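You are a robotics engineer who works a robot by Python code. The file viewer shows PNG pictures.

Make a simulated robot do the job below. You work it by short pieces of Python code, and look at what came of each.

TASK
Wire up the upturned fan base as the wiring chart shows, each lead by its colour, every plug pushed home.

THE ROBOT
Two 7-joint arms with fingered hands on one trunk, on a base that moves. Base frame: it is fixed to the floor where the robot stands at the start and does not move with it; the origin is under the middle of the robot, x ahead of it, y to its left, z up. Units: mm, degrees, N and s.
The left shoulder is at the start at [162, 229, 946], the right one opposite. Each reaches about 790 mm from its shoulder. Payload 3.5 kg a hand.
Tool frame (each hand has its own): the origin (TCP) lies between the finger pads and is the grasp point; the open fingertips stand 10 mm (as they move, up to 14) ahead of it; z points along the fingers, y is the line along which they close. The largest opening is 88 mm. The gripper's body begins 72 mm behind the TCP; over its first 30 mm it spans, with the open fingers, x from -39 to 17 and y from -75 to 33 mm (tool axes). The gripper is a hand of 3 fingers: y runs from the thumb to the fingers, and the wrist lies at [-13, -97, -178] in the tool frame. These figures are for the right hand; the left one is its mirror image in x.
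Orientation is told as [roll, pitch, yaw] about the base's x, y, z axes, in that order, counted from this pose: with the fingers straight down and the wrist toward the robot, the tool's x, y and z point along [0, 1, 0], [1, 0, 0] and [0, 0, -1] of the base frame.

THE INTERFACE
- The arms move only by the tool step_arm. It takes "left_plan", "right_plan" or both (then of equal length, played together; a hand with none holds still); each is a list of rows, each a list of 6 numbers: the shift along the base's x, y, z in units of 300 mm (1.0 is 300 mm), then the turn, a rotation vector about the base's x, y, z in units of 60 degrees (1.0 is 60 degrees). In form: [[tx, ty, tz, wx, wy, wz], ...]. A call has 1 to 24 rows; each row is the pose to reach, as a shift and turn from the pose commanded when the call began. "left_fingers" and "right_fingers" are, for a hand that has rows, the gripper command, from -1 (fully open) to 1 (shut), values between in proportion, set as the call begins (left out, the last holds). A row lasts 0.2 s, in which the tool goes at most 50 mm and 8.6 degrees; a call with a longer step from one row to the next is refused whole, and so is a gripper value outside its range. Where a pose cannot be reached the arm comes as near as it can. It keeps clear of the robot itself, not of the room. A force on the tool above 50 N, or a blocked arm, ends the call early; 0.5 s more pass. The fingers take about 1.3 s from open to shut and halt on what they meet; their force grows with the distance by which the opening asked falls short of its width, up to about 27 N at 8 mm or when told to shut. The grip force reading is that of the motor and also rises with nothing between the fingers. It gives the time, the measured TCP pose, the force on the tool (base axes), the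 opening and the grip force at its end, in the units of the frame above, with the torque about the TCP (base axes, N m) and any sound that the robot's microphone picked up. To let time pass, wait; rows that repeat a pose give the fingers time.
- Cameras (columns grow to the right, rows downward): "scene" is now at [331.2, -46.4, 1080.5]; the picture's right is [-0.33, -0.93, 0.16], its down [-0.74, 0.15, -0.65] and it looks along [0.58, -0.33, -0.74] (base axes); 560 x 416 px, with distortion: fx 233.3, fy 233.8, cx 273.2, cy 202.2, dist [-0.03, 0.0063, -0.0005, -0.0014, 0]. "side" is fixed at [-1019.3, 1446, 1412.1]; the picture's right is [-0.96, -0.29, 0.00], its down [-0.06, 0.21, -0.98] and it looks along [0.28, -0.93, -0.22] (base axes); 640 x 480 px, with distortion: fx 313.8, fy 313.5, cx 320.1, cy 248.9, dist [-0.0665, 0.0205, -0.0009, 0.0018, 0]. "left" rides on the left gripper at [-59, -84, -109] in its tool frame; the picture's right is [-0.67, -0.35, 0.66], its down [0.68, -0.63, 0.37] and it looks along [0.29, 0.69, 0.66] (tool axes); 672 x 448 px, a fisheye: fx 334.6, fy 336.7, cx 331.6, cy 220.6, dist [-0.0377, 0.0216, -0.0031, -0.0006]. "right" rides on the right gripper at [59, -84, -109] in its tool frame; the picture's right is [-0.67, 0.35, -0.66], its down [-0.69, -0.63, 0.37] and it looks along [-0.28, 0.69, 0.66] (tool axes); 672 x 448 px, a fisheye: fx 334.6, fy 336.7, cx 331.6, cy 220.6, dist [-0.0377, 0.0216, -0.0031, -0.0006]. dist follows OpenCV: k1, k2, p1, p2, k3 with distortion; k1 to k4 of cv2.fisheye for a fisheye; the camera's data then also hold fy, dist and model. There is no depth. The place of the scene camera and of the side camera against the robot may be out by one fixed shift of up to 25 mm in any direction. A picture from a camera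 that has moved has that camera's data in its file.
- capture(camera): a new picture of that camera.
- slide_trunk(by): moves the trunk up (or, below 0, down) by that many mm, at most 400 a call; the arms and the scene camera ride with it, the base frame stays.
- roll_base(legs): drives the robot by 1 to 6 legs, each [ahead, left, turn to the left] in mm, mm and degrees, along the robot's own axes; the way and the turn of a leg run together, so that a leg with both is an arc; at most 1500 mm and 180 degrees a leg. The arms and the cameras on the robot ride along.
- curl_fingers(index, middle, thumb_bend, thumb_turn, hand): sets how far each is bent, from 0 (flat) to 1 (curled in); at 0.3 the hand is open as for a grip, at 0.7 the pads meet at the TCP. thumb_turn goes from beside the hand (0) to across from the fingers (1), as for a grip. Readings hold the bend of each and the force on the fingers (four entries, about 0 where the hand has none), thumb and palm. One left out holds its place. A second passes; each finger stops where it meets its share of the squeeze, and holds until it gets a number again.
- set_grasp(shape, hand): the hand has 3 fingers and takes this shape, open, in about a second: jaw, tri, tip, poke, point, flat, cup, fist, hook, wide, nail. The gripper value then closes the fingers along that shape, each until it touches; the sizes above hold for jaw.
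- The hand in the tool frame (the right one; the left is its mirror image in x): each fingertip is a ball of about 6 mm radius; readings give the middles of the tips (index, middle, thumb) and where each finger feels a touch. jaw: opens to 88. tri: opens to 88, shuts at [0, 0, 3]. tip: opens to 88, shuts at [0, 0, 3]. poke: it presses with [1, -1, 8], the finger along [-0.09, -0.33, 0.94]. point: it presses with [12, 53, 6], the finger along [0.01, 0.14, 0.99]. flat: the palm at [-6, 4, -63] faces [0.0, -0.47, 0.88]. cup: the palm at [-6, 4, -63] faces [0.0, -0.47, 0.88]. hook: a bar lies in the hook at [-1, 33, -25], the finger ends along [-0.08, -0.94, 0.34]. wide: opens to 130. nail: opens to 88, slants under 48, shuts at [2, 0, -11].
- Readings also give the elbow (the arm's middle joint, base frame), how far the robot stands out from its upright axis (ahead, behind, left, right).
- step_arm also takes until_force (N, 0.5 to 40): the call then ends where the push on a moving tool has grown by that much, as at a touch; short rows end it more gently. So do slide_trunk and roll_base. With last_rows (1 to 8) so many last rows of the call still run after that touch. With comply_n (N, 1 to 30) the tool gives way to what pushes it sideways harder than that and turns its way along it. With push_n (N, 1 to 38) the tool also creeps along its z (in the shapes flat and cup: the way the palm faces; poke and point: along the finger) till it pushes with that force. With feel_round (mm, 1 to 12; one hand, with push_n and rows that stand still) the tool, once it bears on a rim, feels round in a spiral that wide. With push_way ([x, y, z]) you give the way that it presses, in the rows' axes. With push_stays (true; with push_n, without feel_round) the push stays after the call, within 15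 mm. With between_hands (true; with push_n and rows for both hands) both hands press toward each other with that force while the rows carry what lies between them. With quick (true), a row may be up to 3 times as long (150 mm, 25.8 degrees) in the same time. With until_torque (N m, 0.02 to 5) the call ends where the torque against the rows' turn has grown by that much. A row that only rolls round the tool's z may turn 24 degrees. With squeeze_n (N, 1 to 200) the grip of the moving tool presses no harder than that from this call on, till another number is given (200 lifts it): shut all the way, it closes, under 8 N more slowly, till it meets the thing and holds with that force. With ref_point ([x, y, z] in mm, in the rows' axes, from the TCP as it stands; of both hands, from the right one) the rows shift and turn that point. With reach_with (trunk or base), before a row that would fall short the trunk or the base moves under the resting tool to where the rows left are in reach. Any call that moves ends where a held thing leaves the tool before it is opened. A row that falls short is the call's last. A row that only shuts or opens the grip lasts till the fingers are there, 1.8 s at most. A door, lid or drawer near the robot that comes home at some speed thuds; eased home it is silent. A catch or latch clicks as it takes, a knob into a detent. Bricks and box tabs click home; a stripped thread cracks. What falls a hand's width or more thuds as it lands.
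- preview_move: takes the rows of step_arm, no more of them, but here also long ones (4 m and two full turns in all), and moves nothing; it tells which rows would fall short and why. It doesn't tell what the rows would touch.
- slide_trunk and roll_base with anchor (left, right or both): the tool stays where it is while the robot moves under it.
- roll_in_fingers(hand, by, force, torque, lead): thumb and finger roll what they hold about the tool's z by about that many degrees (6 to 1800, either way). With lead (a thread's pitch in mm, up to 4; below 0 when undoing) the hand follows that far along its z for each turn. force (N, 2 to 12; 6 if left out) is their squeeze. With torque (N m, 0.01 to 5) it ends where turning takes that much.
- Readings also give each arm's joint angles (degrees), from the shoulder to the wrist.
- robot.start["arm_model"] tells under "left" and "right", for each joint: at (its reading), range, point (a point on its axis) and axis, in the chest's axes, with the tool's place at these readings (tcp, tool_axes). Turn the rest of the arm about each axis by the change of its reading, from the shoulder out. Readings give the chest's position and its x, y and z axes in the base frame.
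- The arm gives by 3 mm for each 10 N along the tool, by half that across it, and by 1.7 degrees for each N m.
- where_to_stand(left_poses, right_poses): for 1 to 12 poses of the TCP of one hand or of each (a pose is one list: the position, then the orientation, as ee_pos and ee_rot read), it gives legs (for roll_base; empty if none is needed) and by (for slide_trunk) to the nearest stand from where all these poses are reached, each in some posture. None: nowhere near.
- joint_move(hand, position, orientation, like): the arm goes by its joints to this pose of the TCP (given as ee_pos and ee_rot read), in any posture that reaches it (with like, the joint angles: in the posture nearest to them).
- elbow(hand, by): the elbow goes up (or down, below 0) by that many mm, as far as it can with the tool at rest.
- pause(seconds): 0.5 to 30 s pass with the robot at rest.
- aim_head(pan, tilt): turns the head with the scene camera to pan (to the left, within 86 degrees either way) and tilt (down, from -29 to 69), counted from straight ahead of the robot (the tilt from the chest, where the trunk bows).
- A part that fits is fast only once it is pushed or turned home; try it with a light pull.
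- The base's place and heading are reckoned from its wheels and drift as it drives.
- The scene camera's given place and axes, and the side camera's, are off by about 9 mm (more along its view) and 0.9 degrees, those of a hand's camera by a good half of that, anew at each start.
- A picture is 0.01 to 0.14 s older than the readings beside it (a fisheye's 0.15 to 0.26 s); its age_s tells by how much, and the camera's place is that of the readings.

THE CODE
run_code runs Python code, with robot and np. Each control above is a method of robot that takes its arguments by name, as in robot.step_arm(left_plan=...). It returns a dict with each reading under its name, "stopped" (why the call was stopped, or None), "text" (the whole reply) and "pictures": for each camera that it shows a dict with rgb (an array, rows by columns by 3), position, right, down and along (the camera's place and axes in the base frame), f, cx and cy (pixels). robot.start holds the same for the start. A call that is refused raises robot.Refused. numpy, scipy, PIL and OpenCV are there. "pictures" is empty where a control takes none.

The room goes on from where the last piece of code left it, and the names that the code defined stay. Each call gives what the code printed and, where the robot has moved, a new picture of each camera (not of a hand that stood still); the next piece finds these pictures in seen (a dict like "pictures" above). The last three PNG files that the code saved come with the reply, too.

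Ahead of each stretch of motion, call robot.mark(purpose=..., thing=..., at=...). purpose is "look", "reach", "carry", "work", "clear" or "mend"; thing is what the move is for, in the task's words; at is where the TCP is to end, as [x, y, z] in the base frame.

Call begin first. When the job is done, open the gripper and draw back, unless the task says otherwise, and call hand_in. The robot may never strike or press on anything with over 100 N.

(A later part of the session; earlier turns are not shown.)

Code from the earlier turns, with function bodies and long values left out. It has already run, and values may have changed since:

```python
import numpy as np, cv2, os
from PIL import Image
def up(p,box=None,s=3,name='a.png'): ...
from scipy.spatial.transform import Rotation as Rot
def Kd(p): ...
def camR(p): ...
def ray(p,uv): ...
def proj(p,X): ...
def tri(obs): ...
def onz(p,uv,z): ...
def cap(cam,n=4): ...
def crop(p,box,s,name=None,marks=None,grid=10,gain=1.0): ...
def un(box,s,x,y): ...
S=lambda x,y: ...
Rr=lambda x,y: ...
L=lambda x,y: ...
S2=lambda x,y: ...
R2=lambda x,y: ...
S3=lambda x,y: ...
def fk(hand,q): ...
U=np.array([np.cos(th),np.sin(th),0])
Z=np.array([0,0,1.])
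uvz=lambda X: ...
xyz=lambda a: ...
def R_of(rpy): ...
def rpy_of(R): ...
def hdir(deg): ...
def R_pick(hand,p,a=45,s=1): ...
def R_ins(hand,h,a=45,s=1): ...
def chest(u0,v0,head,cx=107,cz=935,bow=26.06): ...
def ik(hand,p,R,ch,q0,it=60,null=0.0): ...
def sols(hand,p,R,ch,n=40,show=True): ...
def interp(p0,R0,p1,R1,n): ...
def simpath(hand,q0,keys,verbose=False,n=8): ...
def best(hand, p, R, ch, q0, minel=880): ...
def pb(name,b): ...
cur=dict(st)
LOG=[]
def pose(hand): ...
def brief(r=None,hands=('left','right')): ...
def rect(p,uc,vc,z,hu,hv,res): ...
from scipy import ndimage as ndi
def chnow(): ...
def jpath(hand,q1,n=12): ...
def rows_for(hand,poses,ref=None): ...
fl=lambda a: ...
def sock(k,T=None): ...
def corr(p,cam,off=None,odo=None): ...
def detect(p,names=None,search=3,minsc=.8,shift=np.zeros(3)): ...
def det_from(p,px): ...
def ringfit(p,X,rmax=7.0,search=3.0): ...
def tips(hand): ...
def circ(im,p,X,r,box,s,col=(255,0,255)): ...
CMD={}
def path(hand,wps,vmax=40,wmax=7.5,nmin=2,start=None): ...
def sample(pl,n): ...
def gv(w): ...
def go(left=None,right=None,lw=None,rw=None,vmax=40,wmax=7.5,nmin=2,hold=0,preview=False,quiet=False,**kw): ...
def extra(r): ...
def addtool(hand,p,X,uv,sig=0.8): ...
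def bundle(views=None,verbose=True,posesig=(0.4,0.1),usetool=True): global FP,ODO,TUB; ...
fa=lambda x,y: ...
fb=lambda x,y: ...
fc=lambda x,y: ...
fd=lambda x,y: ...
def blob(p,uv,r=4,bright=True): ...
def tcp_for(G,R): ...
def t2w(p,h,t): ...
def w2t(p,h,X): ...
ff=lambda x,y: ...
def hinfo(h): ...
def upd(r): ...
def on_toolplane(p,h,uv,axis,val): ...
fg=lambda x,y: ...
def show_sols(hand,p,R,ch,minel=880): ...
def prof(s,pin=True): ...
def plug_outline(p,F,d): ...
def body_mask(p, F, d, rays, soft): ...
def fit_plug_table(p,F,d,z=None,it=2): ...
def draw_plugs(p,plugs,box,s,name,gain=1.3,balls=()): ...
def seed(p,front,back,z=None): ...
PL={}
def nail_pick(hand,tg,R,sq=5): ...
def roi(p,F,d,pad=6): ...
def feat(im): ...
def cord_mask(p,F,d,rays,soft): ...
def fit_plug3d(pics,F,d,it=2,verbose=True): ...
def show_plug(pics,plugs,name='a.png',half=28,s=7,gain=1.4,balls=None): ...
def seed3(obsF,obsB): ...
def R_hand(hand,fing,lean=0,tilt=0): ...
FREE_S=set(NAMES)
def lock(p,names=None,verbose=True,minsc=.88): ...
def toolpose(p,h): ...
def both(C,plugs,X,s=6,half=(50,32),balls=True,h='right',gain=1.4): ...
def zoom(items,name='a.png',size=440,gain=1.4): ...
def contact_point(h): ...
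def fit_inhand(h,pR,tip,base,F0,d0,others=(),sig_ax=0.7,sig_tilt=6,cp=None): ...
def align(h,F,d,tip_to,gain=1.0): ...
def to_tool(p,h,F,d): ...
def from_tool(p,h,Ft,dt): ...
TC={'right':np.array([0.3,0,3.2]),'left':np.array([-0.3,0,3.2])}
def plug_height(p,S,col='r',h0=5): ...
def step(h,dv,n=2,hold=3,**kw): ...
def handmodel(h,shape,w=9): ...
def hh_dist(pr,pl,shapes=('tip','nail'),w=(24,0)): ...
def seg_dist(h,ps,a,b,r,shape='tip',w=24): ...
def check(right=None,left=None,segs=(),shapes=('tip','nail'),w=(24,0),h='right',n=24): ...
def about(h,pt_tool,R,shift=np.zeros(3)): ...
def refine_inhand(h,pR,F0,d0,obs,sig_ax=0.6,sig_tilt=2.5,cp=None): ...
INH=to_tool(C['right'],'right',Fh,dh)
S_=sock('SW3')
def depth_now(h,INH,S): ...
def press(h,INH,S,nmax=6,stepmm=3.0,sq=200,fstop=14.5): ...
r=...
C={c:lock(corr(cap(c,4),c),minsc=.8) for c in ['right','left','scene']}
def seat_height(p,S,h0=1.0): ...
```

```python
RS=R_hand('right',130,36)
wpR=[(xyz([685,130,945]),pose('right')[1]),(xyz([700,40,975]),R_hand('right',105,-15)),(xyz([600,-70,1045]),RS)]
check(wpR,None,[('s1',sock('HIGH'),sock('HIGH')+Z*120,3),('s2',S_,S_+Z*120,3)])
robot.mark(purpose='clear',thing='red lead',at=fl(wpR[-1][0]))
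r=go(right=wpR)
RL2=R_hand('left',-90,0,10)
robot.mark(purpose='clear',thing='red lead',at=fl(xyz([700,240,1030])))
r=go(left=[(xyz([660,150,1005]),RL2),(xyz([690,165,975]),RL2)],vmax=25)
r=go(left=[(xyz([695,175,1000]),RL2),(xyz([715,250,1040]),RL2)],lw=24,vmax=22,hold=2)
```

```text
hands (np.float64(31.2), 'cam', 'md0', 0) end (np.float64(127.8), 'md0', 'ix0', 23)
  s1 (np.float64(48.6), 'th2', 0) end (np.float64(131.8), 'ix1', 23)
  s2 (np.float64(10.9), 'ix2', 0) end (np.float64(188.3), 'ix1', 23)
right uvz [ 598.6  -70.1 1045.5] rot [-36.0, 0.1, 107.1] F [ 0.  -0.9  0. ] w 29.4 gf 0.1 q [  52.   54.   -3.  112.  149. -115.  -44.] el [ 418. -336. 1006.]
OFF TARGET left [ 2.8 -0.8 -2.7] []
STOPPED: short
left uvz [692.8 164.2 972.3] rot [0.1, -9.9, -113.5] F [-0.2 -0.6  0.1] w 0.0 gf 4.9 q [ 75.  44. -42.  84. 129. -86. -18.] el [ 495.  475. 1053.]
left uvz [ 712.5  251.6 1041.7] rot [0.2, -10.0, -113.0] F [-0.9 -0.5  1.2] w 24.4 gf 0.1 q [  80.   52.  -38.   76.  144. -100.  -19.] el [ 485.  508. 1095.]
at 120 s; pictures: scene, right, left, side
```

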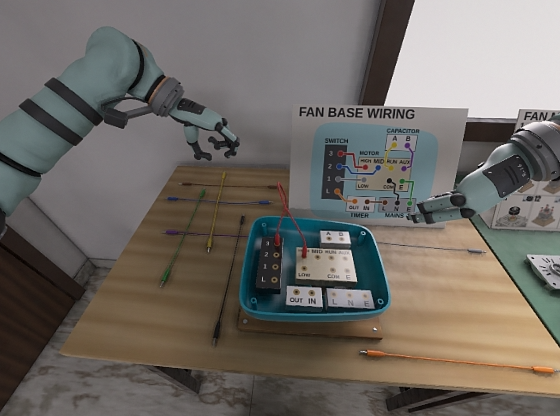

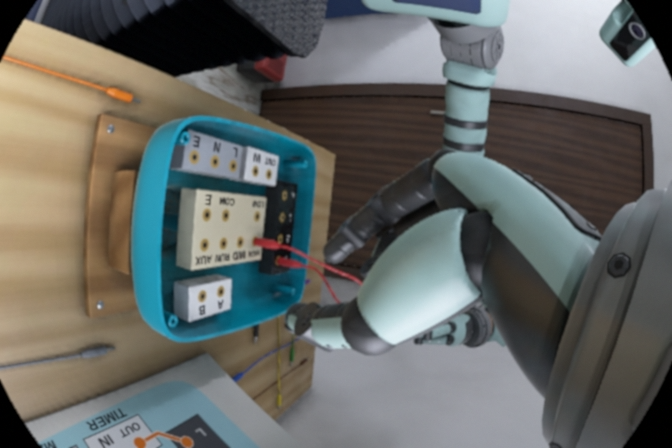

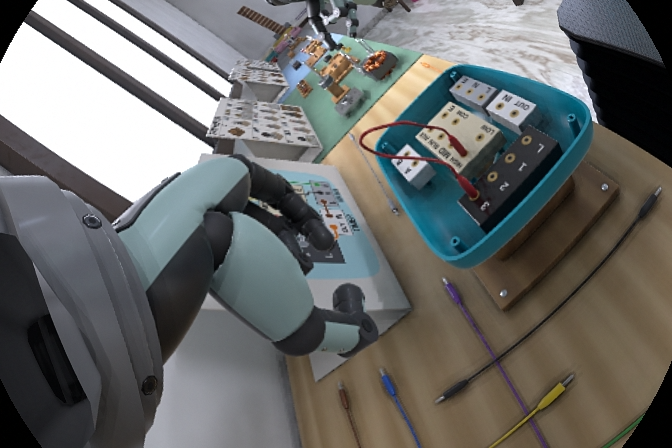

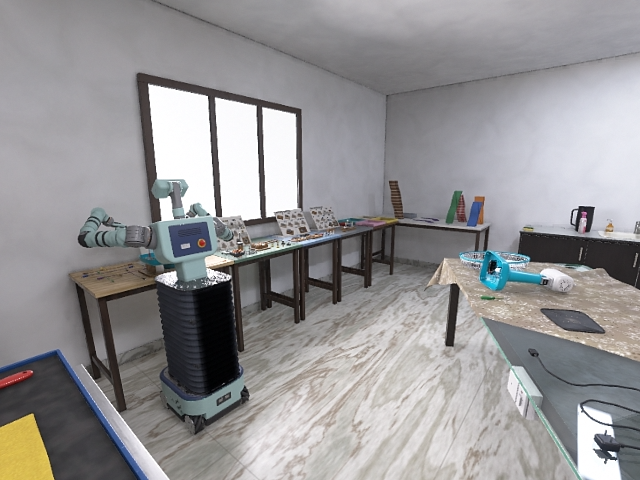

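```python
C={c:lock(corr(cap(c,3),c),minsc=.85) for c in ['right','left','scene']}
PLUGGED=['HIGH','SW3']
def cord_line(p,A,Bp,s,col=None,z=803.0,half=12):
    """find the cord across the line A->Bp at distance s from A"""
    d=(Bp-A); d[2]=0; d/=np.linalg.norm(d); n=np.cross(Z,d); c=A+d*s; c=np.array([c[0],c[1],z])
    ts=np.arange(-half,half,.2); prof=0
    for a in np.linspace(-5,5,7):
        uv=proj(p,c+d*a+np.outer(ts,n)); prof=prof+np.stack([ndi.map_coordinates(p['rgb'][...,k].astype(float),[uv[:,1],uv[:,0]],order=1) for k in range(3)],-1)
    ft=feat(prof/7); w=np.linalg.norm(ft-np.median(ft,0),axis=1); w=np.clip(w-.5*w.max(),0,None); t=(w*ts).sum()/w.sum()
    return c+n*t,d,round(t,1)
Yn=fit_plug_table(C['left'],*seed(C['left'],(562,385),(540,406))); print(uvz(Yn[0]),uvz(Yn[1]))
A_=Yn[0]-Yn[1]*30; B_=PL['yel_f'][0]-PL['yel_f'][1]*30
c,d,t=cord_line(C['scene'],A_,B_,92); print(uvz(c),uvz(d),t)
ang=np.degrees(np.arctan2(*uvz(d)[1::-1])); Rg=R_hand('left',ang-90)
go(left=[(c+Z*100,Rg),(c-Z*6,Rg)],preview=True);
```

```text
lock right 13 rms 0.04 [-0.27 -1.58  0.84  0.08  0.01  0.  ]
lock left 12 rms 0.04 [ 0.29 -0.58 -0.49  0.06  0.01 -0.03]
lock scene 16 rms 0.09 [ 0.55  0.58 -0.27 -0.05  0.1  -0.02]
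[679.33589026 313.41736965 806.3       ] [-0.99469809 -0.10283829  0.        ]
[800.7666269  325.25527057 803.        ] [0.99420887 0.10746496 0.        ] -1.1
every row is in reach
at 120 s; pictures: scene, side
```

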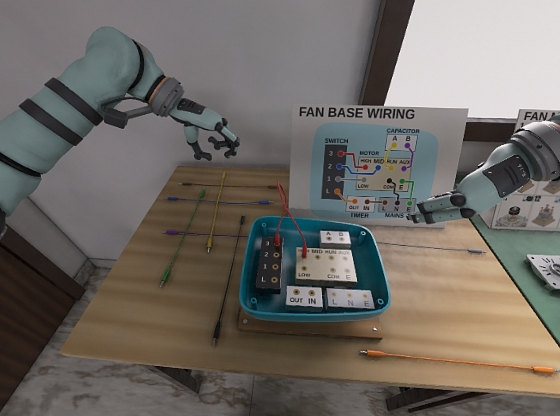

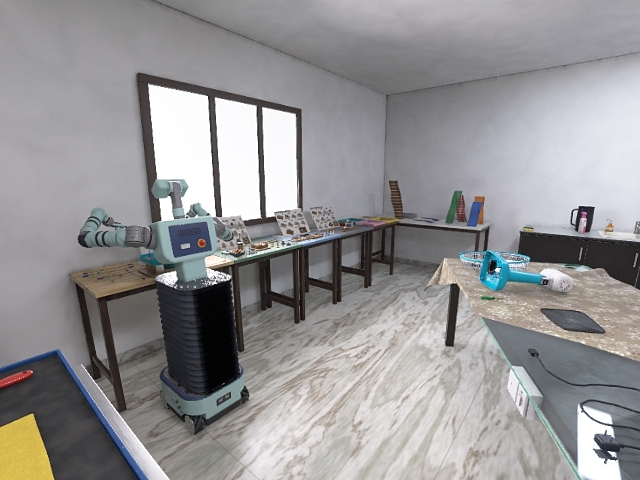

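```python
def cord_target(c,R,h='left'): 
    t=c-R@np.array([-2*(1 if h=='left' else -1),-0.8,0]); t[2]=796.3; return t
tg=cord_target(c,Rg)
robot.mark(purpose='reach',thing='yellow lead',at=fl(tg))
r=go(left=[(tg+Z*90-U*12,Rg),(tg+Z*22,Rg)],lw=15,hold=2); hinfo('left')
Lp=corr(cap('left',3),'left')
def cord_err(Lp,c,d,ss=(-45,-35,-25)):
    out=[]
    for s in ss:
        c2,_,t=cord_line(Lp,c,c+d*100,s,half=9); out.append(t)
    return out
print(cord_err(Lp,c,d),uvz(toolpose(Lp,'left')[0]-(tg+Z*22)))
a,us,vs=rect(Lp,*uvz(c)[:2],803,70,35,0.25); a=np.ascontiguousarray(np.rot90(a)); cv2.drawMarker(a,(280,140),(255,0,255)); Image.fromarray(a).save('a.png')
```

```text
OFF TARGET left [0.2 3.1 3.7] []
STOPPED: short
left uvz [803.1 327.7 822. ] rot [0.1, 0.1, -106.7] F [ 0.3 -0.2  0.1] w 14.3 gf 0.0 q [ 80.  30. -40.  20. 126. -96. -59.] el [ 516.  407. 1046.]
{'grip_width': 14.3, 'grip_force': 0.0, 'finger forces': [0.0, 0.1, 0.0, 0.1, 0.0, 0.0], 'fingertips': [[-2.0, 14.5, -11.0], [7.6, -3.1, -38.8], [-2.6, -14.3, -10.8]], 'touch': None}
[np.float64(2.3), np.float64(2.8), np.float64(3.0)] [1.36590384 1.27184027 1.9824077 ]
at 122 s; pictures: scene, left, side, a.png
```

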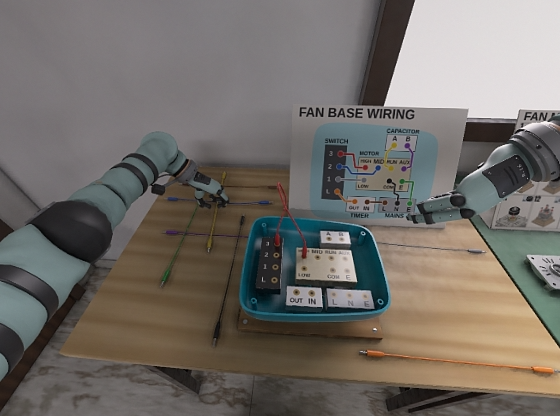

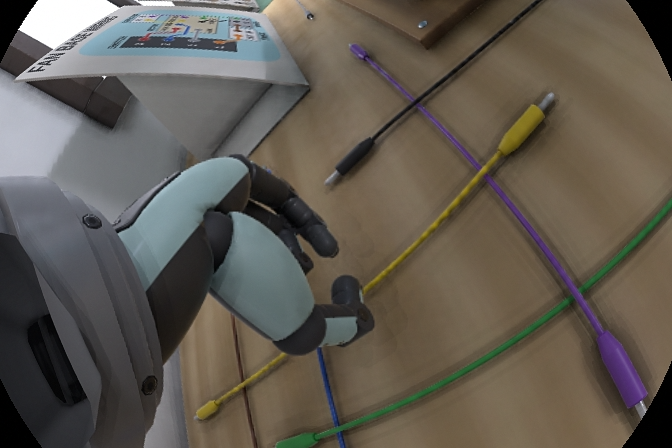

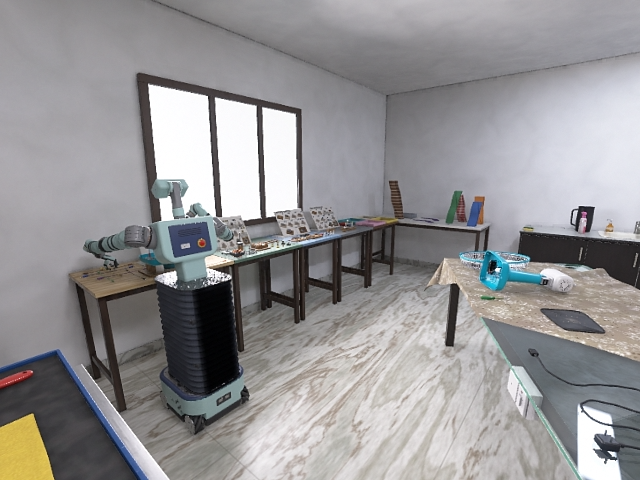

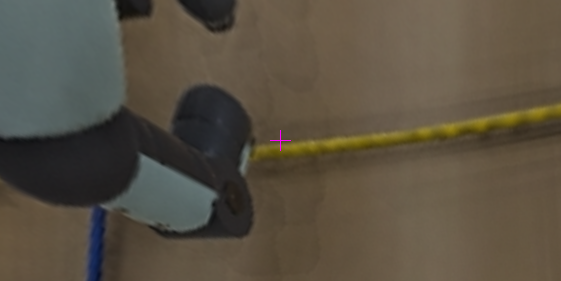

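```python
import inspect
def go(left=None,right=None,lw=None,rw=None,vmax=40,wmax=7.5,nmin=2,hold=0,preview=False,quiet=False,**kw):
    pls={h:path(h,w,vmax,wmax,nmin) for h,w in (('left',left),('right',right)) if w is not None}
    n=max(p['n'] for p in pls.values()); ps={h:sample(p,n) for h,p in pls.items()}
    for h in ps: ps[h]+= [ps[h][-1]]*hold
    n+=hold
    if preview:
        idx=np.unique(np.linspace(0,n-1,min(n,24)).round().astype(int))
        r=robot.preview_move(**{h+'_plan':rows_for(h,[ps[h][i] for i in idx],CMD.get(h)) for h in ps}); print(r['text'].split('\nleft fingertips')[0].split('\nright fingertips')[0]); return r
    nch=int(np.ceil(n/24)); ch=int(np.ceil(n/nch))
    for i in range(0,n,ch):
        a={h+'_plan':rows_for(h,ps[h][i:i+ch],CMD.get(h)) for h in ps}
        if i==0:
            if lw is not None: a['left_fingers']=gv(lw)
            if rw is not None: a['right_fingers']=gv(rw)
        r=upd(robot.step_arm(**a,**kw)); LOG.append(r['text'])
        for h in ps:
            pm,Rm=pose(h); pe,Re=ps[h][min(i+ch,n)-1]
            off=np.linalg.norm(pm-pe)>8 or np.degrees(Rot.from_matrix(Rm@Re.T).magnitude())>3
            if r['stopped'] or off or 'push_n' in kw or 'comply_n' in kw: CMD.pop(h,None)
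            else: CMD[h]=(pe,Re)
            if off and not r['stopped'] and 'push_n' not in kw: print('OFF TARGET',h,uvz(pm-pe).round(1),[l for l in r['text'].split('\n') if 'short' in l]); r['stopped']='short'
        snd=[l for l in r['text'].split('\n') if any(w in l for w in ('sound','thud','click','heard','microphone'))]
        if snd: print(snd)
        if r['stopped']: break
    if not quiet: brief(r,list(ps))
    return r
def nail_pick(h,lat,height=22):
    zs=[-4,-9,-14,-17.5,-20,-22,-24,-26,-28,-30]
    rows=[fl(np.r_[(lat*min(1,(i+1)/3)+Z*z)/300,0,0,0]) for i,z in enumerate(np.array(zs)+(22-height)*np.minimum(1,np.arange(1,11)/4))]
    r=upd(robot.step_arm(**{h+'_plan':rows},until_force=2.5)); CMD.pop(h,None); brief(r,[h])
    if not r['stopped']: print('no touch'); return False
    r=upd(robot.step_arm(**{h+'_plan':[[0]*6]*2,h+'_fingers':1},squeeze_n=5,push_n=3,push_way=[0,0,-1])); hinfo(h); print(uvz(pose(h)[0])); return True
ok=nail_pick('left',np.cross(Z,d)*1.2,pose('left')[0][2]-796.3)
if ok:
    p,R=pose('left'); robot.mark(purpose='carry',thing='yellow lead',at=fl(xyz([740,300,1040])))
    r=go(left=[(p+Z*30,Rg)],vmax=9,hold=1)
```

```text
left uvz [802.8 327.2 809.6] rot [0.3, 0.1, -106.9] F [-1.3  0.2  0.3] w 14.3 gf 0.2 q [ 81.  28. -41.  13. 126. -96. -64.] el [ 522.  390. 1052.]
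no touch
at 123 s; pictures: scene, left, side
```

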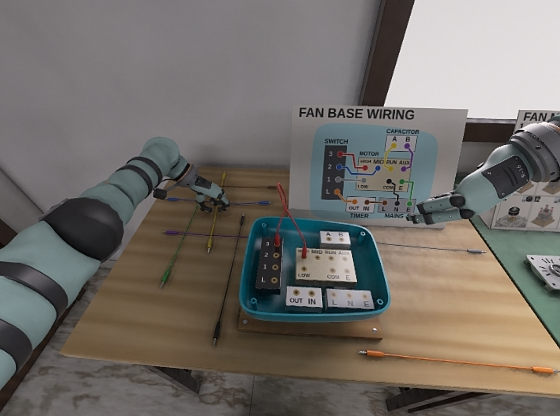

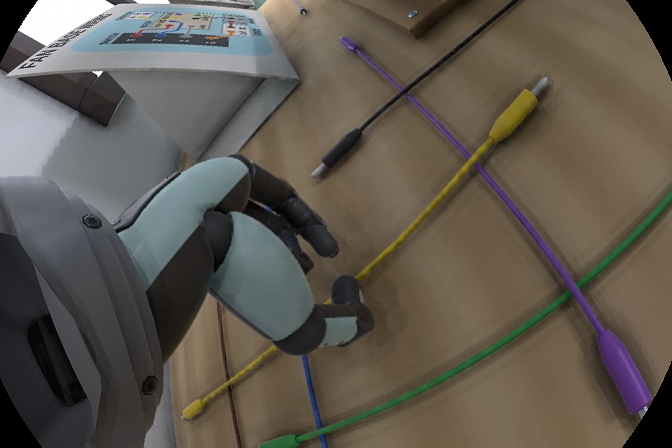

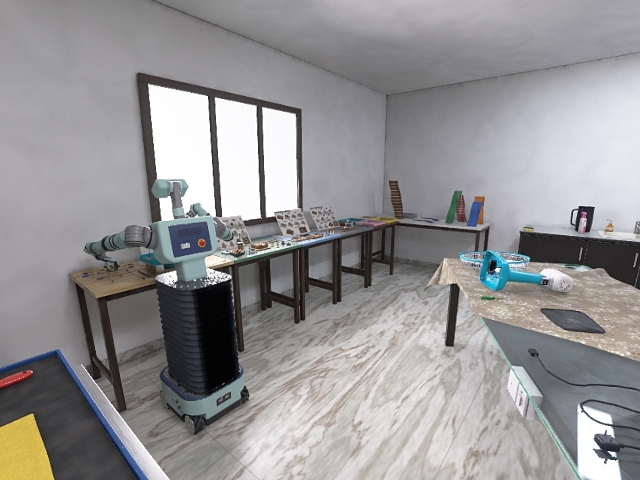

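```python
r=upd(robot.slide_trunk(by=-45,anchor='left')); CMD.clear(); brief(r); extra(r)
Lp=corr(cap('left',2),'left'); tp,_=toolpose(Lp,'left'); print(uvz(tp),cord_err(Lp,c,d))
```

```text
left uvz [799.9 327.4 809.6] rot [0.2, 0.1, -106.7] F [-0.4  0.3  0.9] w 14.3 gf 0.1 q [ 77.  44. -42.  49. 129. -96. -42.] el [514. 472. 989.]
right uvz [ 599.5  -71.2 1002.3] rot [-36.2, 0.1, 107.1] F [ 0.4  0.4 -0.9] w 29.4 gf 0.1 q [ 56.  71. -11. 116. 151. -96. -56.] el [ 407. -376. 1010.]

[799.59315575 326.60722805 809.42425915] [np.float64(3.6), np.float64(4.1), np.float64(4.3)]
at 124 s; pictures: scene, right, side
```

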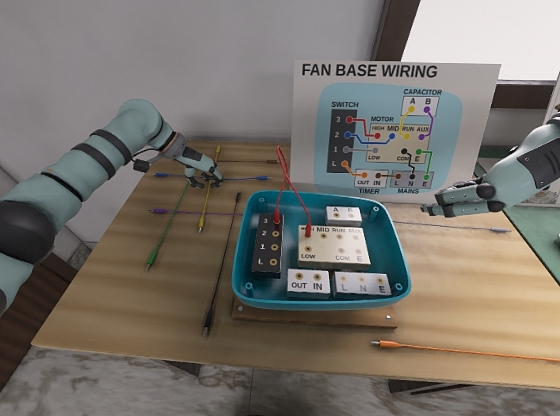

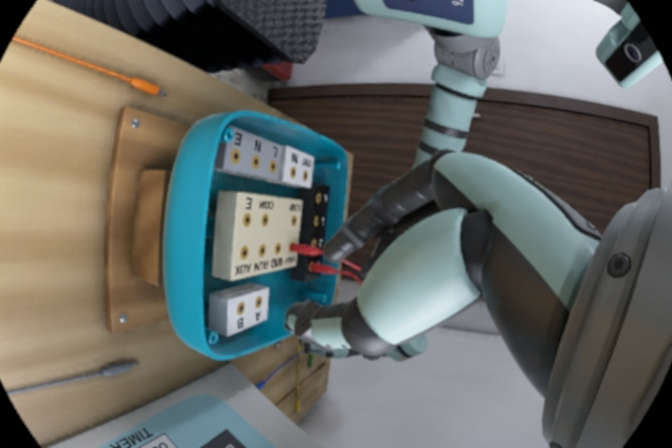

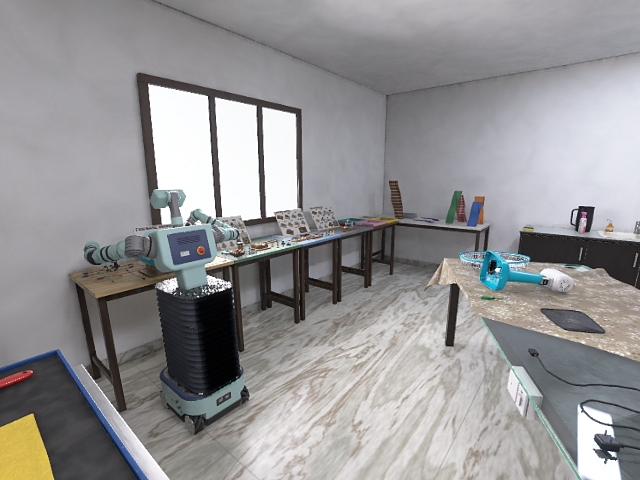

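```python
def nail_pick(h,lat):
    H=pose(h)[0][2]-796.3; zs=[]; z=H
    while z>-7: z-=5 if z>9 else 2.2; zs.append(z-H)
    rows=[fl(np.r_[(lat*min(1,(i+1)/2)+Z*z)/300,0,0,0]) for i,z in enumerate(zs)]
    r=upd(robot.step_arm(**{h+'_plan':rows},until_force=2.5)); CMD.pop(h,None); brief(r,[h])
    if not r['stopped']: print('no touch'); extra(r); return False
    r=upd(robot.step_arm(**{h+'_plan':[[0]*6]*2,h+'_fingers':1},squeeze_n=5,push_n=3,push_way=[0,0,-1])); hinfo(h); print(uvz(pose(h)[0])); return True
robot.mark(purpose='reach',thing='yellow lead',at=fl(tg))
ok=nail_pick('left',np.cross(Z,d)*1.0)
if ok:
    p,R=pose('left'); robot.mark(purpose='carry',thing='yellow lead',at=fl(xyz([740,300,1040])))
    r=go(left=[(p+Z*30,Rg)],vmax=9,hold=1)
```

```text
STOPPED: stopped in row 7 (left hand): the force on the tool changed by as much as was asked; the commanded pose now lies on the row's line, as far along as the tool got
left uvz [798.1 329.2 795.4] rot [0.2, 0.1, -106.7] F [-0.2 -0.4  0.5] w 14.4 gf 0.2 q [ 76.  43. -42.  48. 128. -95. -44.] el [513. 473. 978.]
{'grip_width': 0.0, 'grip_force': 5.1, 'finger forces': [0.2, 0.0, 0.0, 0.0, 2.3, 0.0], 'fingertips': [[-3.8, 2.8, -10.5], [6.7, -3.1, -42.6], [-2.8, -7.3, -11.0]], 'touch': [None, None, [0.1, -3.3, -4.7]]}
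[799.40760564 328.46479271 795.6       ]
left uvz [797.3 329.  823.2] rot [0.2, 0.1, -106.7] F [ 0.1  0.8 -0.5] w 0.0 gf 4.8 q [ 77.  45. -41.  51. 129. -97. -40.] el [512. 476. 993.]
at 130 s; pictures: scene, left, side
```

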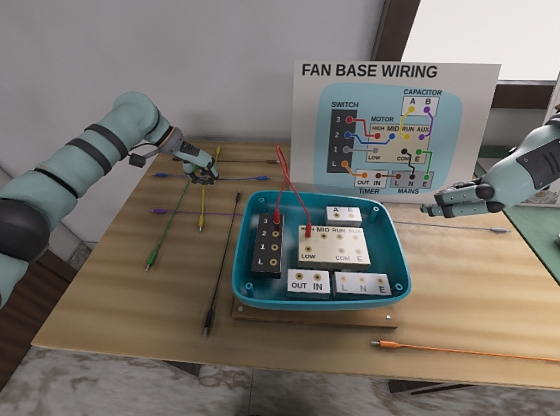

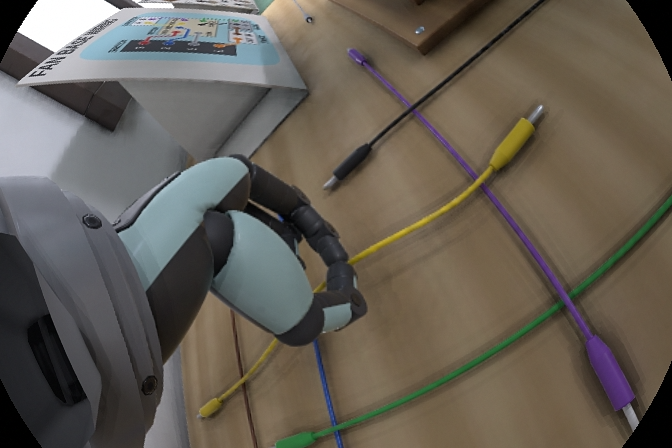

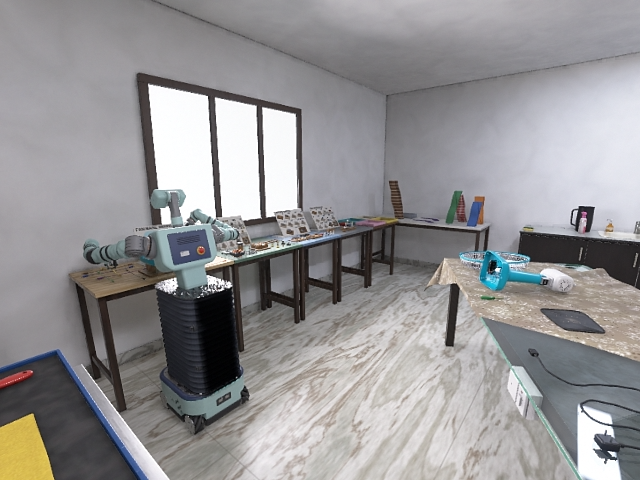

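```python
r=go(left=[(xyz([785,326,900]),Rg),(xyz([740,315,985]),Rg)],vmax=22,quiet=True)
r=upd(robot.slide_trunk(by=45)); CMD.clear(); brief(r)
RL=R_hand('left',-112,0,12); RS=R_hand('right',125,36)
wpL=[(xyz([620,280,1110]),R_hand('left',-90,0,8)),(xyz([545,170,1150]),R_hand('left',-100,0,12)),(xyz([555,60,1150]),RL),(xyz([610,42,1142]),RL)]
wpR=[(xyz([590,-25,985]),RS)]
check(wpR,wpL); go(left=wpL,right=wpR,preview=True);
```

```text
left uvz [ 741.2  314.5 1026.7] rot [-0.2, -0.2, -106.9] F [-0.2  0.3  0.4] w 0.0 gf 5.1 q [  83.   54.  -39.   68.  141. -109.  -16.] el [ 484.  507. 1108.]
right uvz [ 601.4  -71.1 1044.9] rot [-36.0, -0.1, 107.2] F [ 0.1  0.3 -1.1] w 29.4 gf 0.1 q [ 56.  70. -17. 112. 150. -95. -60.] el [ 398. -373. 1066.]
hands (np.float64(91.6), 'wrist', 'md0', 23) end (np.float64(91.6), 'wrist', 'md0', 23)
every row is in reach
at 135 s; pictures: scene, right, left, side
```

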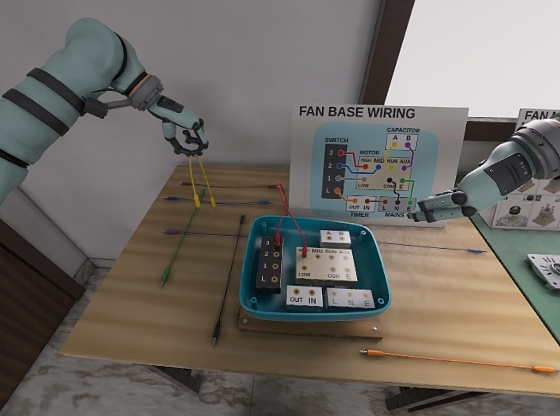

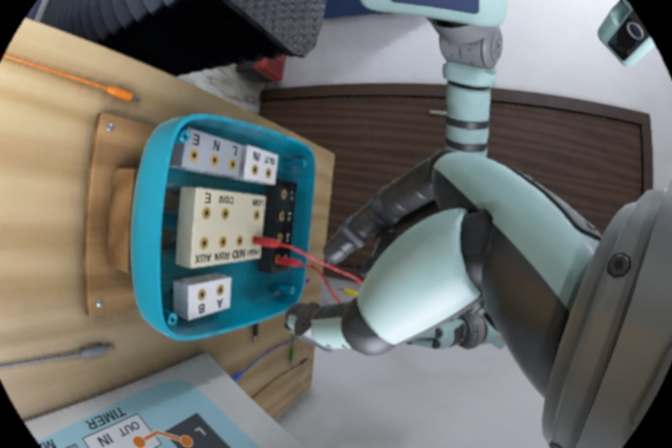

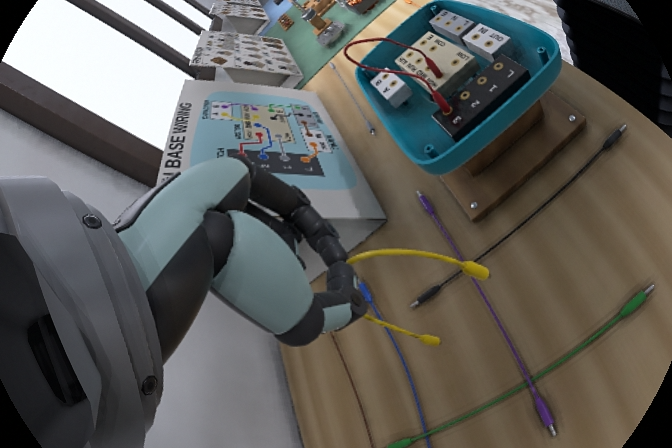

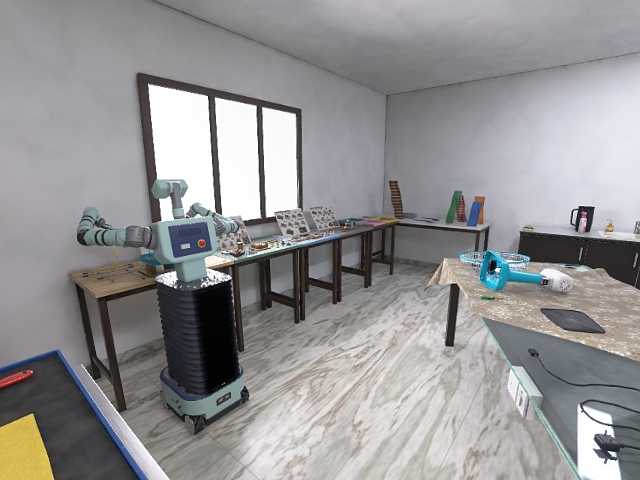

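```python
def frame(R,h='right'):
    y=R[:,1].copy(); y[2]=0; y/=np.linalg.norm(y); hl=-R[:,2].copy(); hl[2]=0; hl-=y*(hl@y); hl/=np.linalg.norm(hl); return hl,y
def park(G,R): hl,y=frame(R); return G-R[:,2]*90-y*25
G0=xyz([637,31,984]); wpR=[(park(G0,RS),RS)]
check(wpR,wpL)
robot.mark(purpose='carry',thing='yellow lead',at=fl(wpL[-1][0]))
r=go(left=wpL,right=wpR,rw=24,vmax=30,hold=4)
def look(cams=('right','left','scene'),n=3): return {c:lock(corr(cap(c,n),c),minsc=.85) for c in cams}
C=look()
```

```text
hands (np.float64(46.2), 'palm', 'ix1', 23) end (np.float64(46.2), 'palm', 'ix1', 23)
left uvz [ 609.9   42.5 1145.4] rot [0.2, -11.9, -135.3] F [ 0.2 -0.1  0.1] w 0.0 gf 5.5 q [ 101.   30.  -42.   74.  150. -102.   -8.] el [ 529.  373. 1155.]
right uvz [ 606.6  -19.9 1058.6] rot [-35.9, 0.1, 101.8] F [-0.6  0.3  0. ] w 24.1 gf 0.1 q [ 64.  65. -23. 115. 140. -89. -49.] el [ 428. -352. 1075.]
lock right 13 rms 0.04 [ 1.17 -1.14  0.16  0.05  0.08  0.  ]
lock left 16 rms 0.04 [ 0.93 -0.61  0.18 -0.04  0.03 -0.09]
lock scene 16 rms 0.09 [ 0.57  0.54 -0.11 -0.06  0.1  -0.03]
at 141 s; pictures: scene, right, left, side
```

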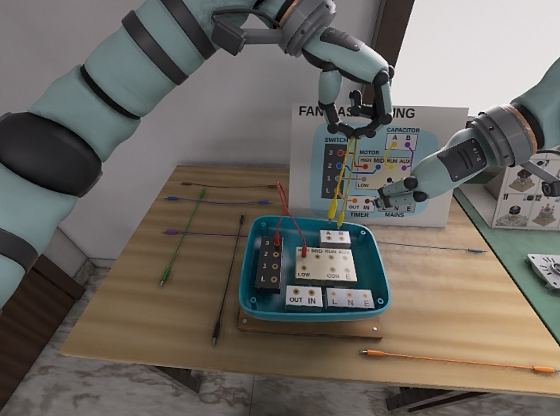

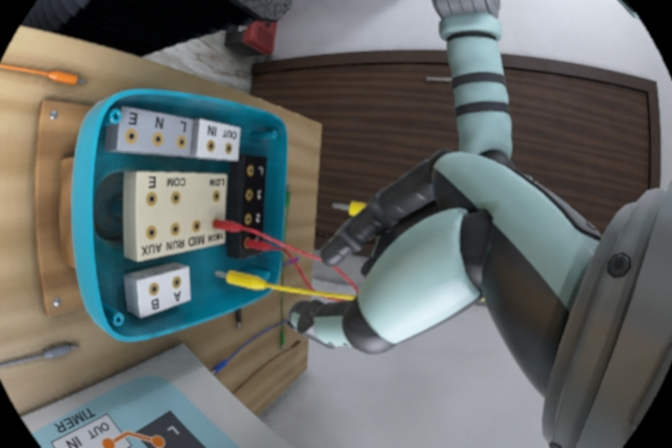

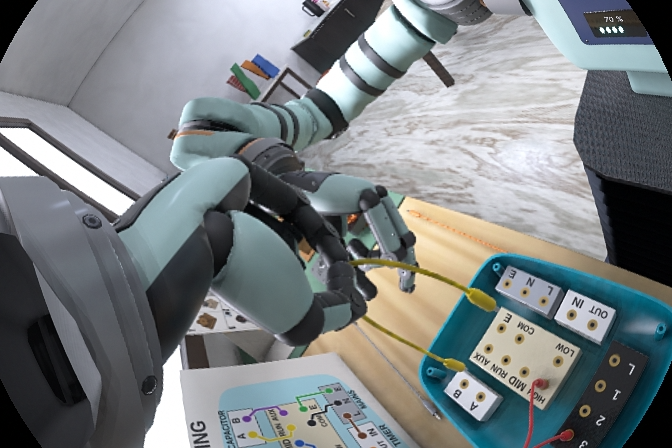

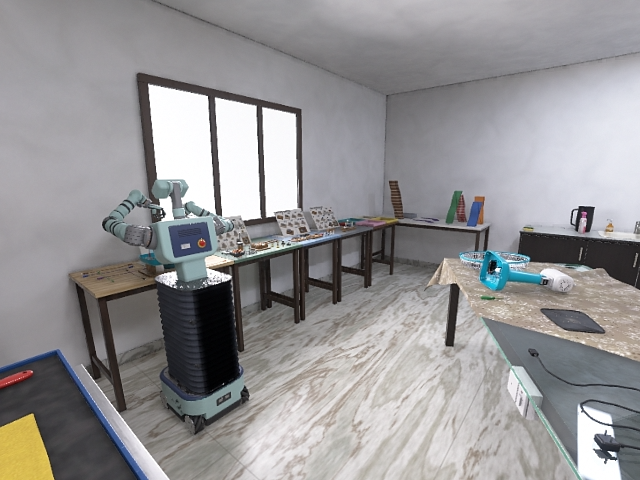

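```python
def hang(C,obs,fit=('right','left','scene')):
    """obs: cam -> pixel of the body's middle"""
    X,e=tri([(C[c],uv) for c,uv in obs.items()]); 
    if fit: return fit_plug3d([C[c] for c in fit],X-Z*14,-Z)
    print(uvz(X-Z*14).round(1),e); return X-Z*14,-Z
P1=hang(C,dict(right=(247,281),left=(454,364),scene=(342,217)))
P2=hang(C,dict(left=(482,299),scene=(332,209)),fit=('left','scene'))
zoom([(C['right'],P1[0]+Z*10,30,[P1,P2]),(C['left'],P1[0]+Z*10,18,[P1,P2]),(C['scene'],P1[0]+Z*20,20,[P1,P2])],size=380)
def plug_segs(extra=()):
    return [(k,sock(k),sock(k)+Z*26,4.5) for k in PLUGGED]+list(extra)
def approach(P,R,grip=16.5,h='right'):
    G=P[0]-P[1]*grip; hl,y=frame(R); tg=G-R@TC[h]
    return G,[(tg+hl*34-y*6+Z*12,R),(tg+hl*14+Z*2,R),(tg,R)]
def check2(wpR,wpL,segs,w=(24,0),thr=12):
    n=24; pr=sample(path('right',wpR),n) if wpR else [CMD.get('right') or pose('right')]*n
    pl=sample(path('left',wpL),n) if wpL else [CMD.get('left') or pose('left')]*n
    ds=[hh_dist(a,b,('tip','nail'),w)+(i,) for i,(a,b) in enumerate(zip(pr,pl))]; m=min(ds); print('hands',float(m[0]),m[1:])
    for nm,a,b,r_ in segs:
        ds=[seg_dist('right',x,a,b,r_,'tip',w[0])+(i,) for i,x in enumerate(pr)]; m=min(ds)
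        if m[0]<thr: print(' ',nm,float(m[0]),m[1:],'end',float(ds[-1][0]))
G,wpR=approach(P1,RS)
check2(wpR,None,plug_segs([('p1',P1[0]-Z*14,P1[0]+Z*90,3),('p2',P2[0]-Z*14,P2[0]+Z*60,4.5)]))
```

```text
F [640.9  46.3 959. ] d [ 0.292  0.723 -0.626] tilt 51.2
F [ 578.    59.5 1044.5] d [-0.066  0.015 -0.998] tilt 3.9
box (215, 252) scale 6.33 at x 0
box (450, 368) scale 10.56 at x 380
box (308, 195) scale 9.5 at x 760
hands 46.7 ('palm', 'ix1', 0)
  p1 5.0 ('ix2', 23) end 5.0
  p2 11.0 ('palm', 23) end 11.0
at 141 s; pictures: a.png
```

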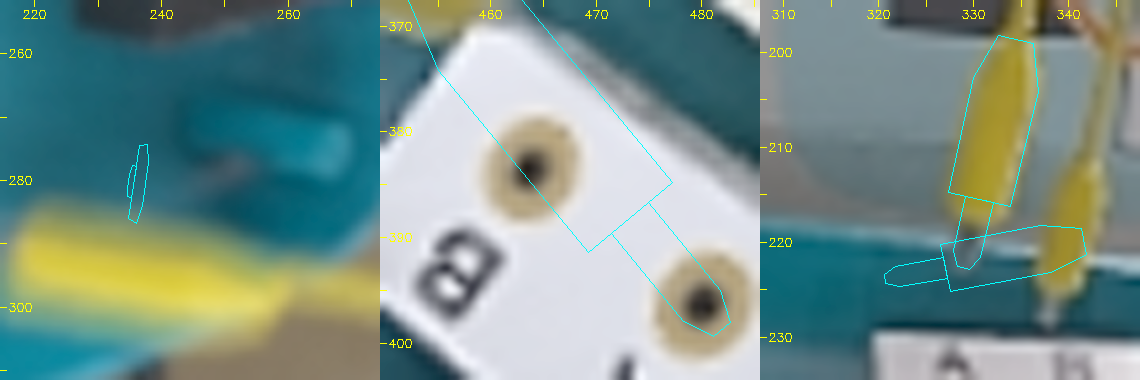

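```python
def still(cam='left',box=None,tries=6,dt=1.0,thr=3.0):
    for i in range(tries):
        a=robot.capture(camera=cam)['pictures'][cam]['rgb'].astype(float)
        r=upd(robot.pause(seconds=dt))
        b=robot.capture(camera=cam)['pictures'][cam]['rgb'].astype(float)
        df=cv2.GaussianBlur(np.abs(cv2.GaussianBlur(a-b,(0,0),1.2)).max(2),(0,0),1.5)
        if box: df=df[box[1]:box[3],box[0]:box[2]]
        print('t',cur['time_s'],'diff %.1f'%df.max())
        if df.max()<thr*3: break
still('right',(200,240,290,320),dt=1.25)
C=look()
zoom([(C['right'],np.array([240,290]),40,[]),(C['left'],np.array([452,366]),20,[]),(C['scene'],np.array([337,213]),20,[])],size=380)
```

```text
t 142.7 diff 94.7
t 143.8 diff 51.5
t 145.1 diff 29.9
t 146.2 diff 33.1
t 147.4 diff 19.5
t 148.7 diff 21.0
lock right 13 rms 0.05 [ 1.2  -1.17  0.16  0.05  0.08  0.  ]
lock left 16 rms 0.04 [ 0.93 -0.6   0.21 -0.03  0.03 -0.09]
lock scene 16 rms 0.09 [ 0.57  0.52 -0.14 -0.06  0.1  -0.03]
box (200, 250) scale 4.75 at x 0
box (432, 346) scale 9.5 at x 380
box (317, 193) scale 9.5 at x 760
at 149 s; pictures: scene, side, a.png
```

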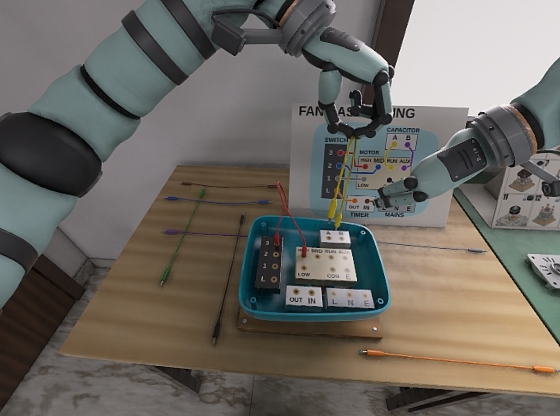

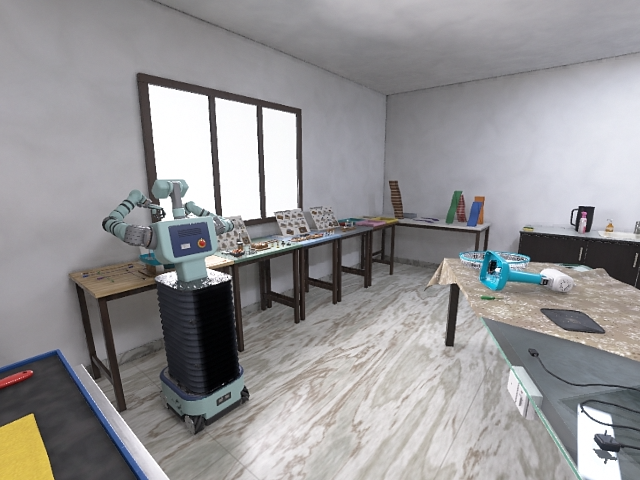

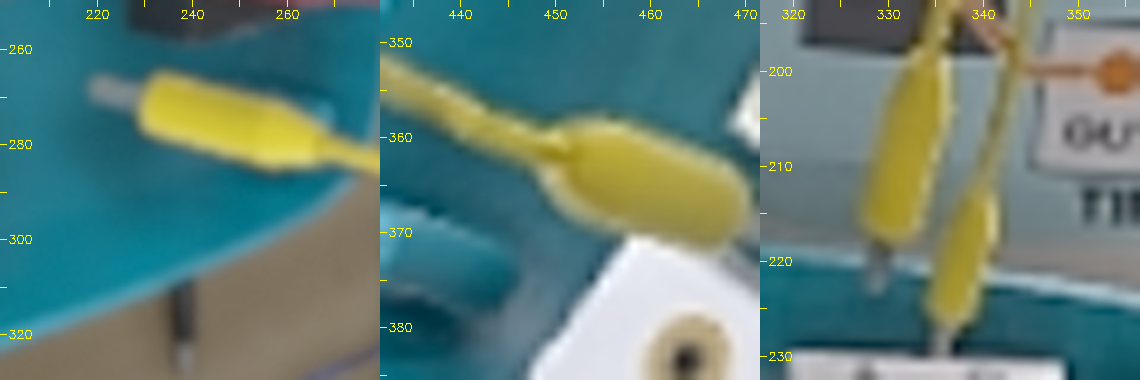

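```python
P1=hang(C,dict(right=(248,275),left=(460,364),scene=(338,219)))
P2=hang(C,dict(left=(482,299),scene=(332,209)),fit=('left','scene'))
G,wpR=approach(P1,RS)
check2(wpR,None,plug_segs([('p1',P1[0]-Z*14,P1[0]+Z*90,3),('p2',P2[0]-Z*14,P2[0]+Z*60,4.5)]))
def arm_off(C,h):
    """commanded minus seen tool position"""
    return (CMD.get(h) or pose(h))[0]-toolpose(C[h],h)[0]
print(uvz(arm_off(C,'right')))
robot.mark(purpose='reach',thing='yellow lead, first plug',at=fl(wpR[-1][0]))
r=go(right=wpR,vmax=22,hold=2)
C=look(('right','left'))
def grasp_err(C,P,grip=16.5,h='right'):
    P=fit_plug3d([C[c] for c in (h,)],*P,verbose=False) if False else P
    G=P[0]-P[1]*grip; t=np.array(cur[h+'_fingertips'])[[0,2]].mean(0); a,R=toolpose(C[h],h)
    e=G-(a+R@TC[h]); hl,y=frame(R); print('err lean %.1f fingers %.1f up %.1f'%(e@hl,e@y,e[2]),'tips',t.round(1)); return e
e=grasp_err(C,P1); both(C,[P1],G)
```

```text
F [629.   31.5 967.8] d [-0.015 -0.006 -1.   ] tilt 0.9
F [ 578.8   59.6 1043.5] d [-0.06   0.02  -0.998] tilt 3.6
hands 41.9 ('wrist', 'md0', 23)
  p1 -0.5 ('md1', 23) end -0.5
  p2 9.8 ('palm', 23) end 9.8
[ 3.14894741 -1.15601208 -3.33294348]
right uvz [625.8  32.5 989.1] rot [-36.1, 0.2, 102.0] F [ 0.2 -0.1 -0.3] w 24.3 gf 0.0 q [ 61.  54. -30. 113. 124. -84. -51.] el [ 450. -315. 1024.]
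lock right 13 rms 0.06 [ 1.08 -0.83 -0.19  0.1   0.08 -0.01]
lock left 15 rms 0.03 [ 1.01 -0.31  0.19 -0.05  0.04 -0.06]
err lean -1.4 fingers -3.2 up -3.1 tips [ 0.2 -1.3  2.8]
at 151 s; pictures: scene, right, side, a.png
```

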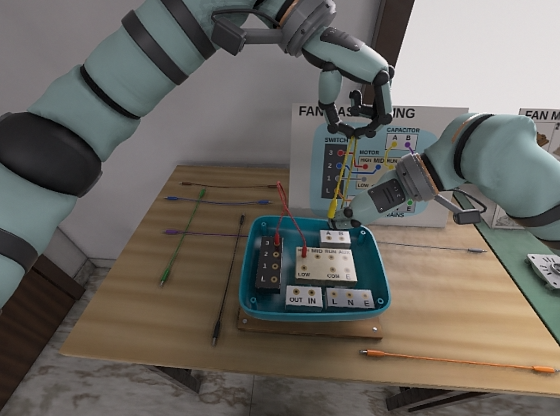

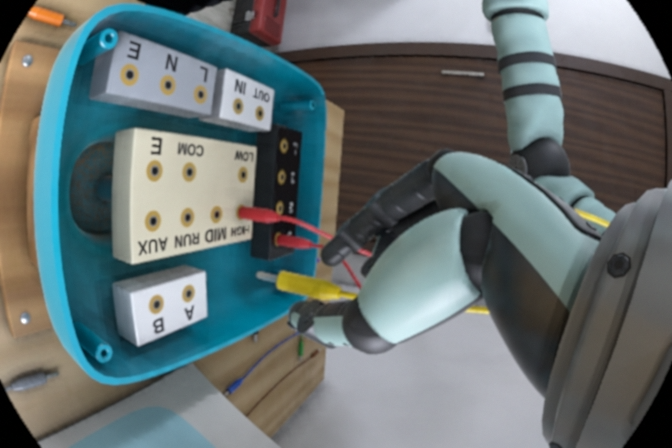

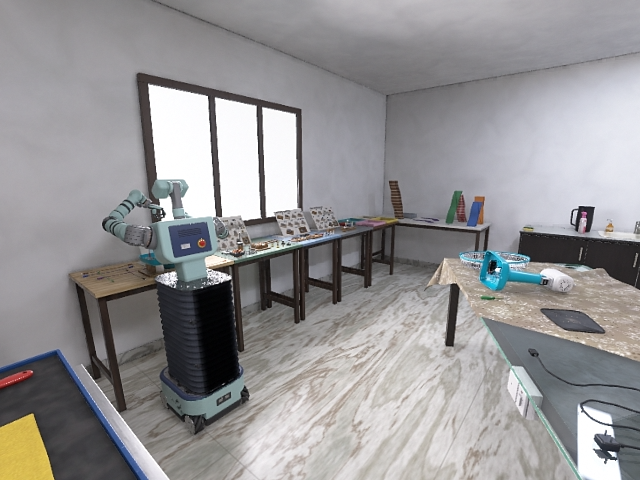

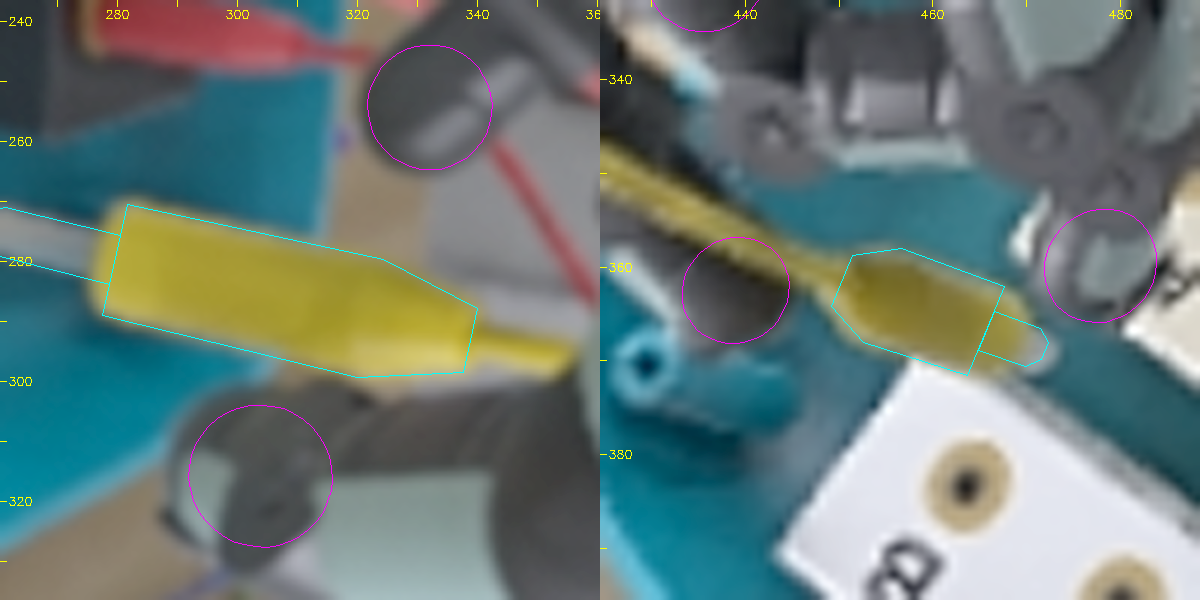

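```python
def sync(C,h):
    R=(CMD.get(h) or pose(h))[1]; CMD[h]=(toolpose(C[h],h)[0],R)
def close_on(e,h='right',sq=14):
    if np.linalg.norm(e)>0.6:
        p0,R0=CMD[h]; go(**{h:[(p0+e,R0)]},quiet=True)
    r=upd(robot.step_arm(**{h+'_plan':[[0]*6]*4,h+'_fingers':1},squeeze_n=sq)); hinfo(h)
close_on(e)
C=look(('right','left'),4)
zoom([(C['right'],P1[0]-Z*2,26,[P1]),(C['left'],P1[0]+Z*12,18,[P1])],size=520)
```

```text
{'grip_width': 0.0, 'grip_force': 8.1, 'finger forces': [0.0, 0.0, 0.0, 0.0, 0.0, 0.0], 'fingertips': [[2.2, 3.0, 3.1], [-6.8, -2.5, -38.6], [0.1, -7.2, 3.6]], 'touch': None}
lock right 13 rms 0.06 [ 1.37 -0.78 -1.02  0.05  0.03 -0.03]
lock left 15 rms 0.04 [ 0.91 -0.59  0.27 -0.04  0.03 -0.09]
box (257, 246) scale 10.0 at x 0
box (441, 346) scale 14.44 at x 520
at 154 s; pictures: scene, right, side, a.png
```

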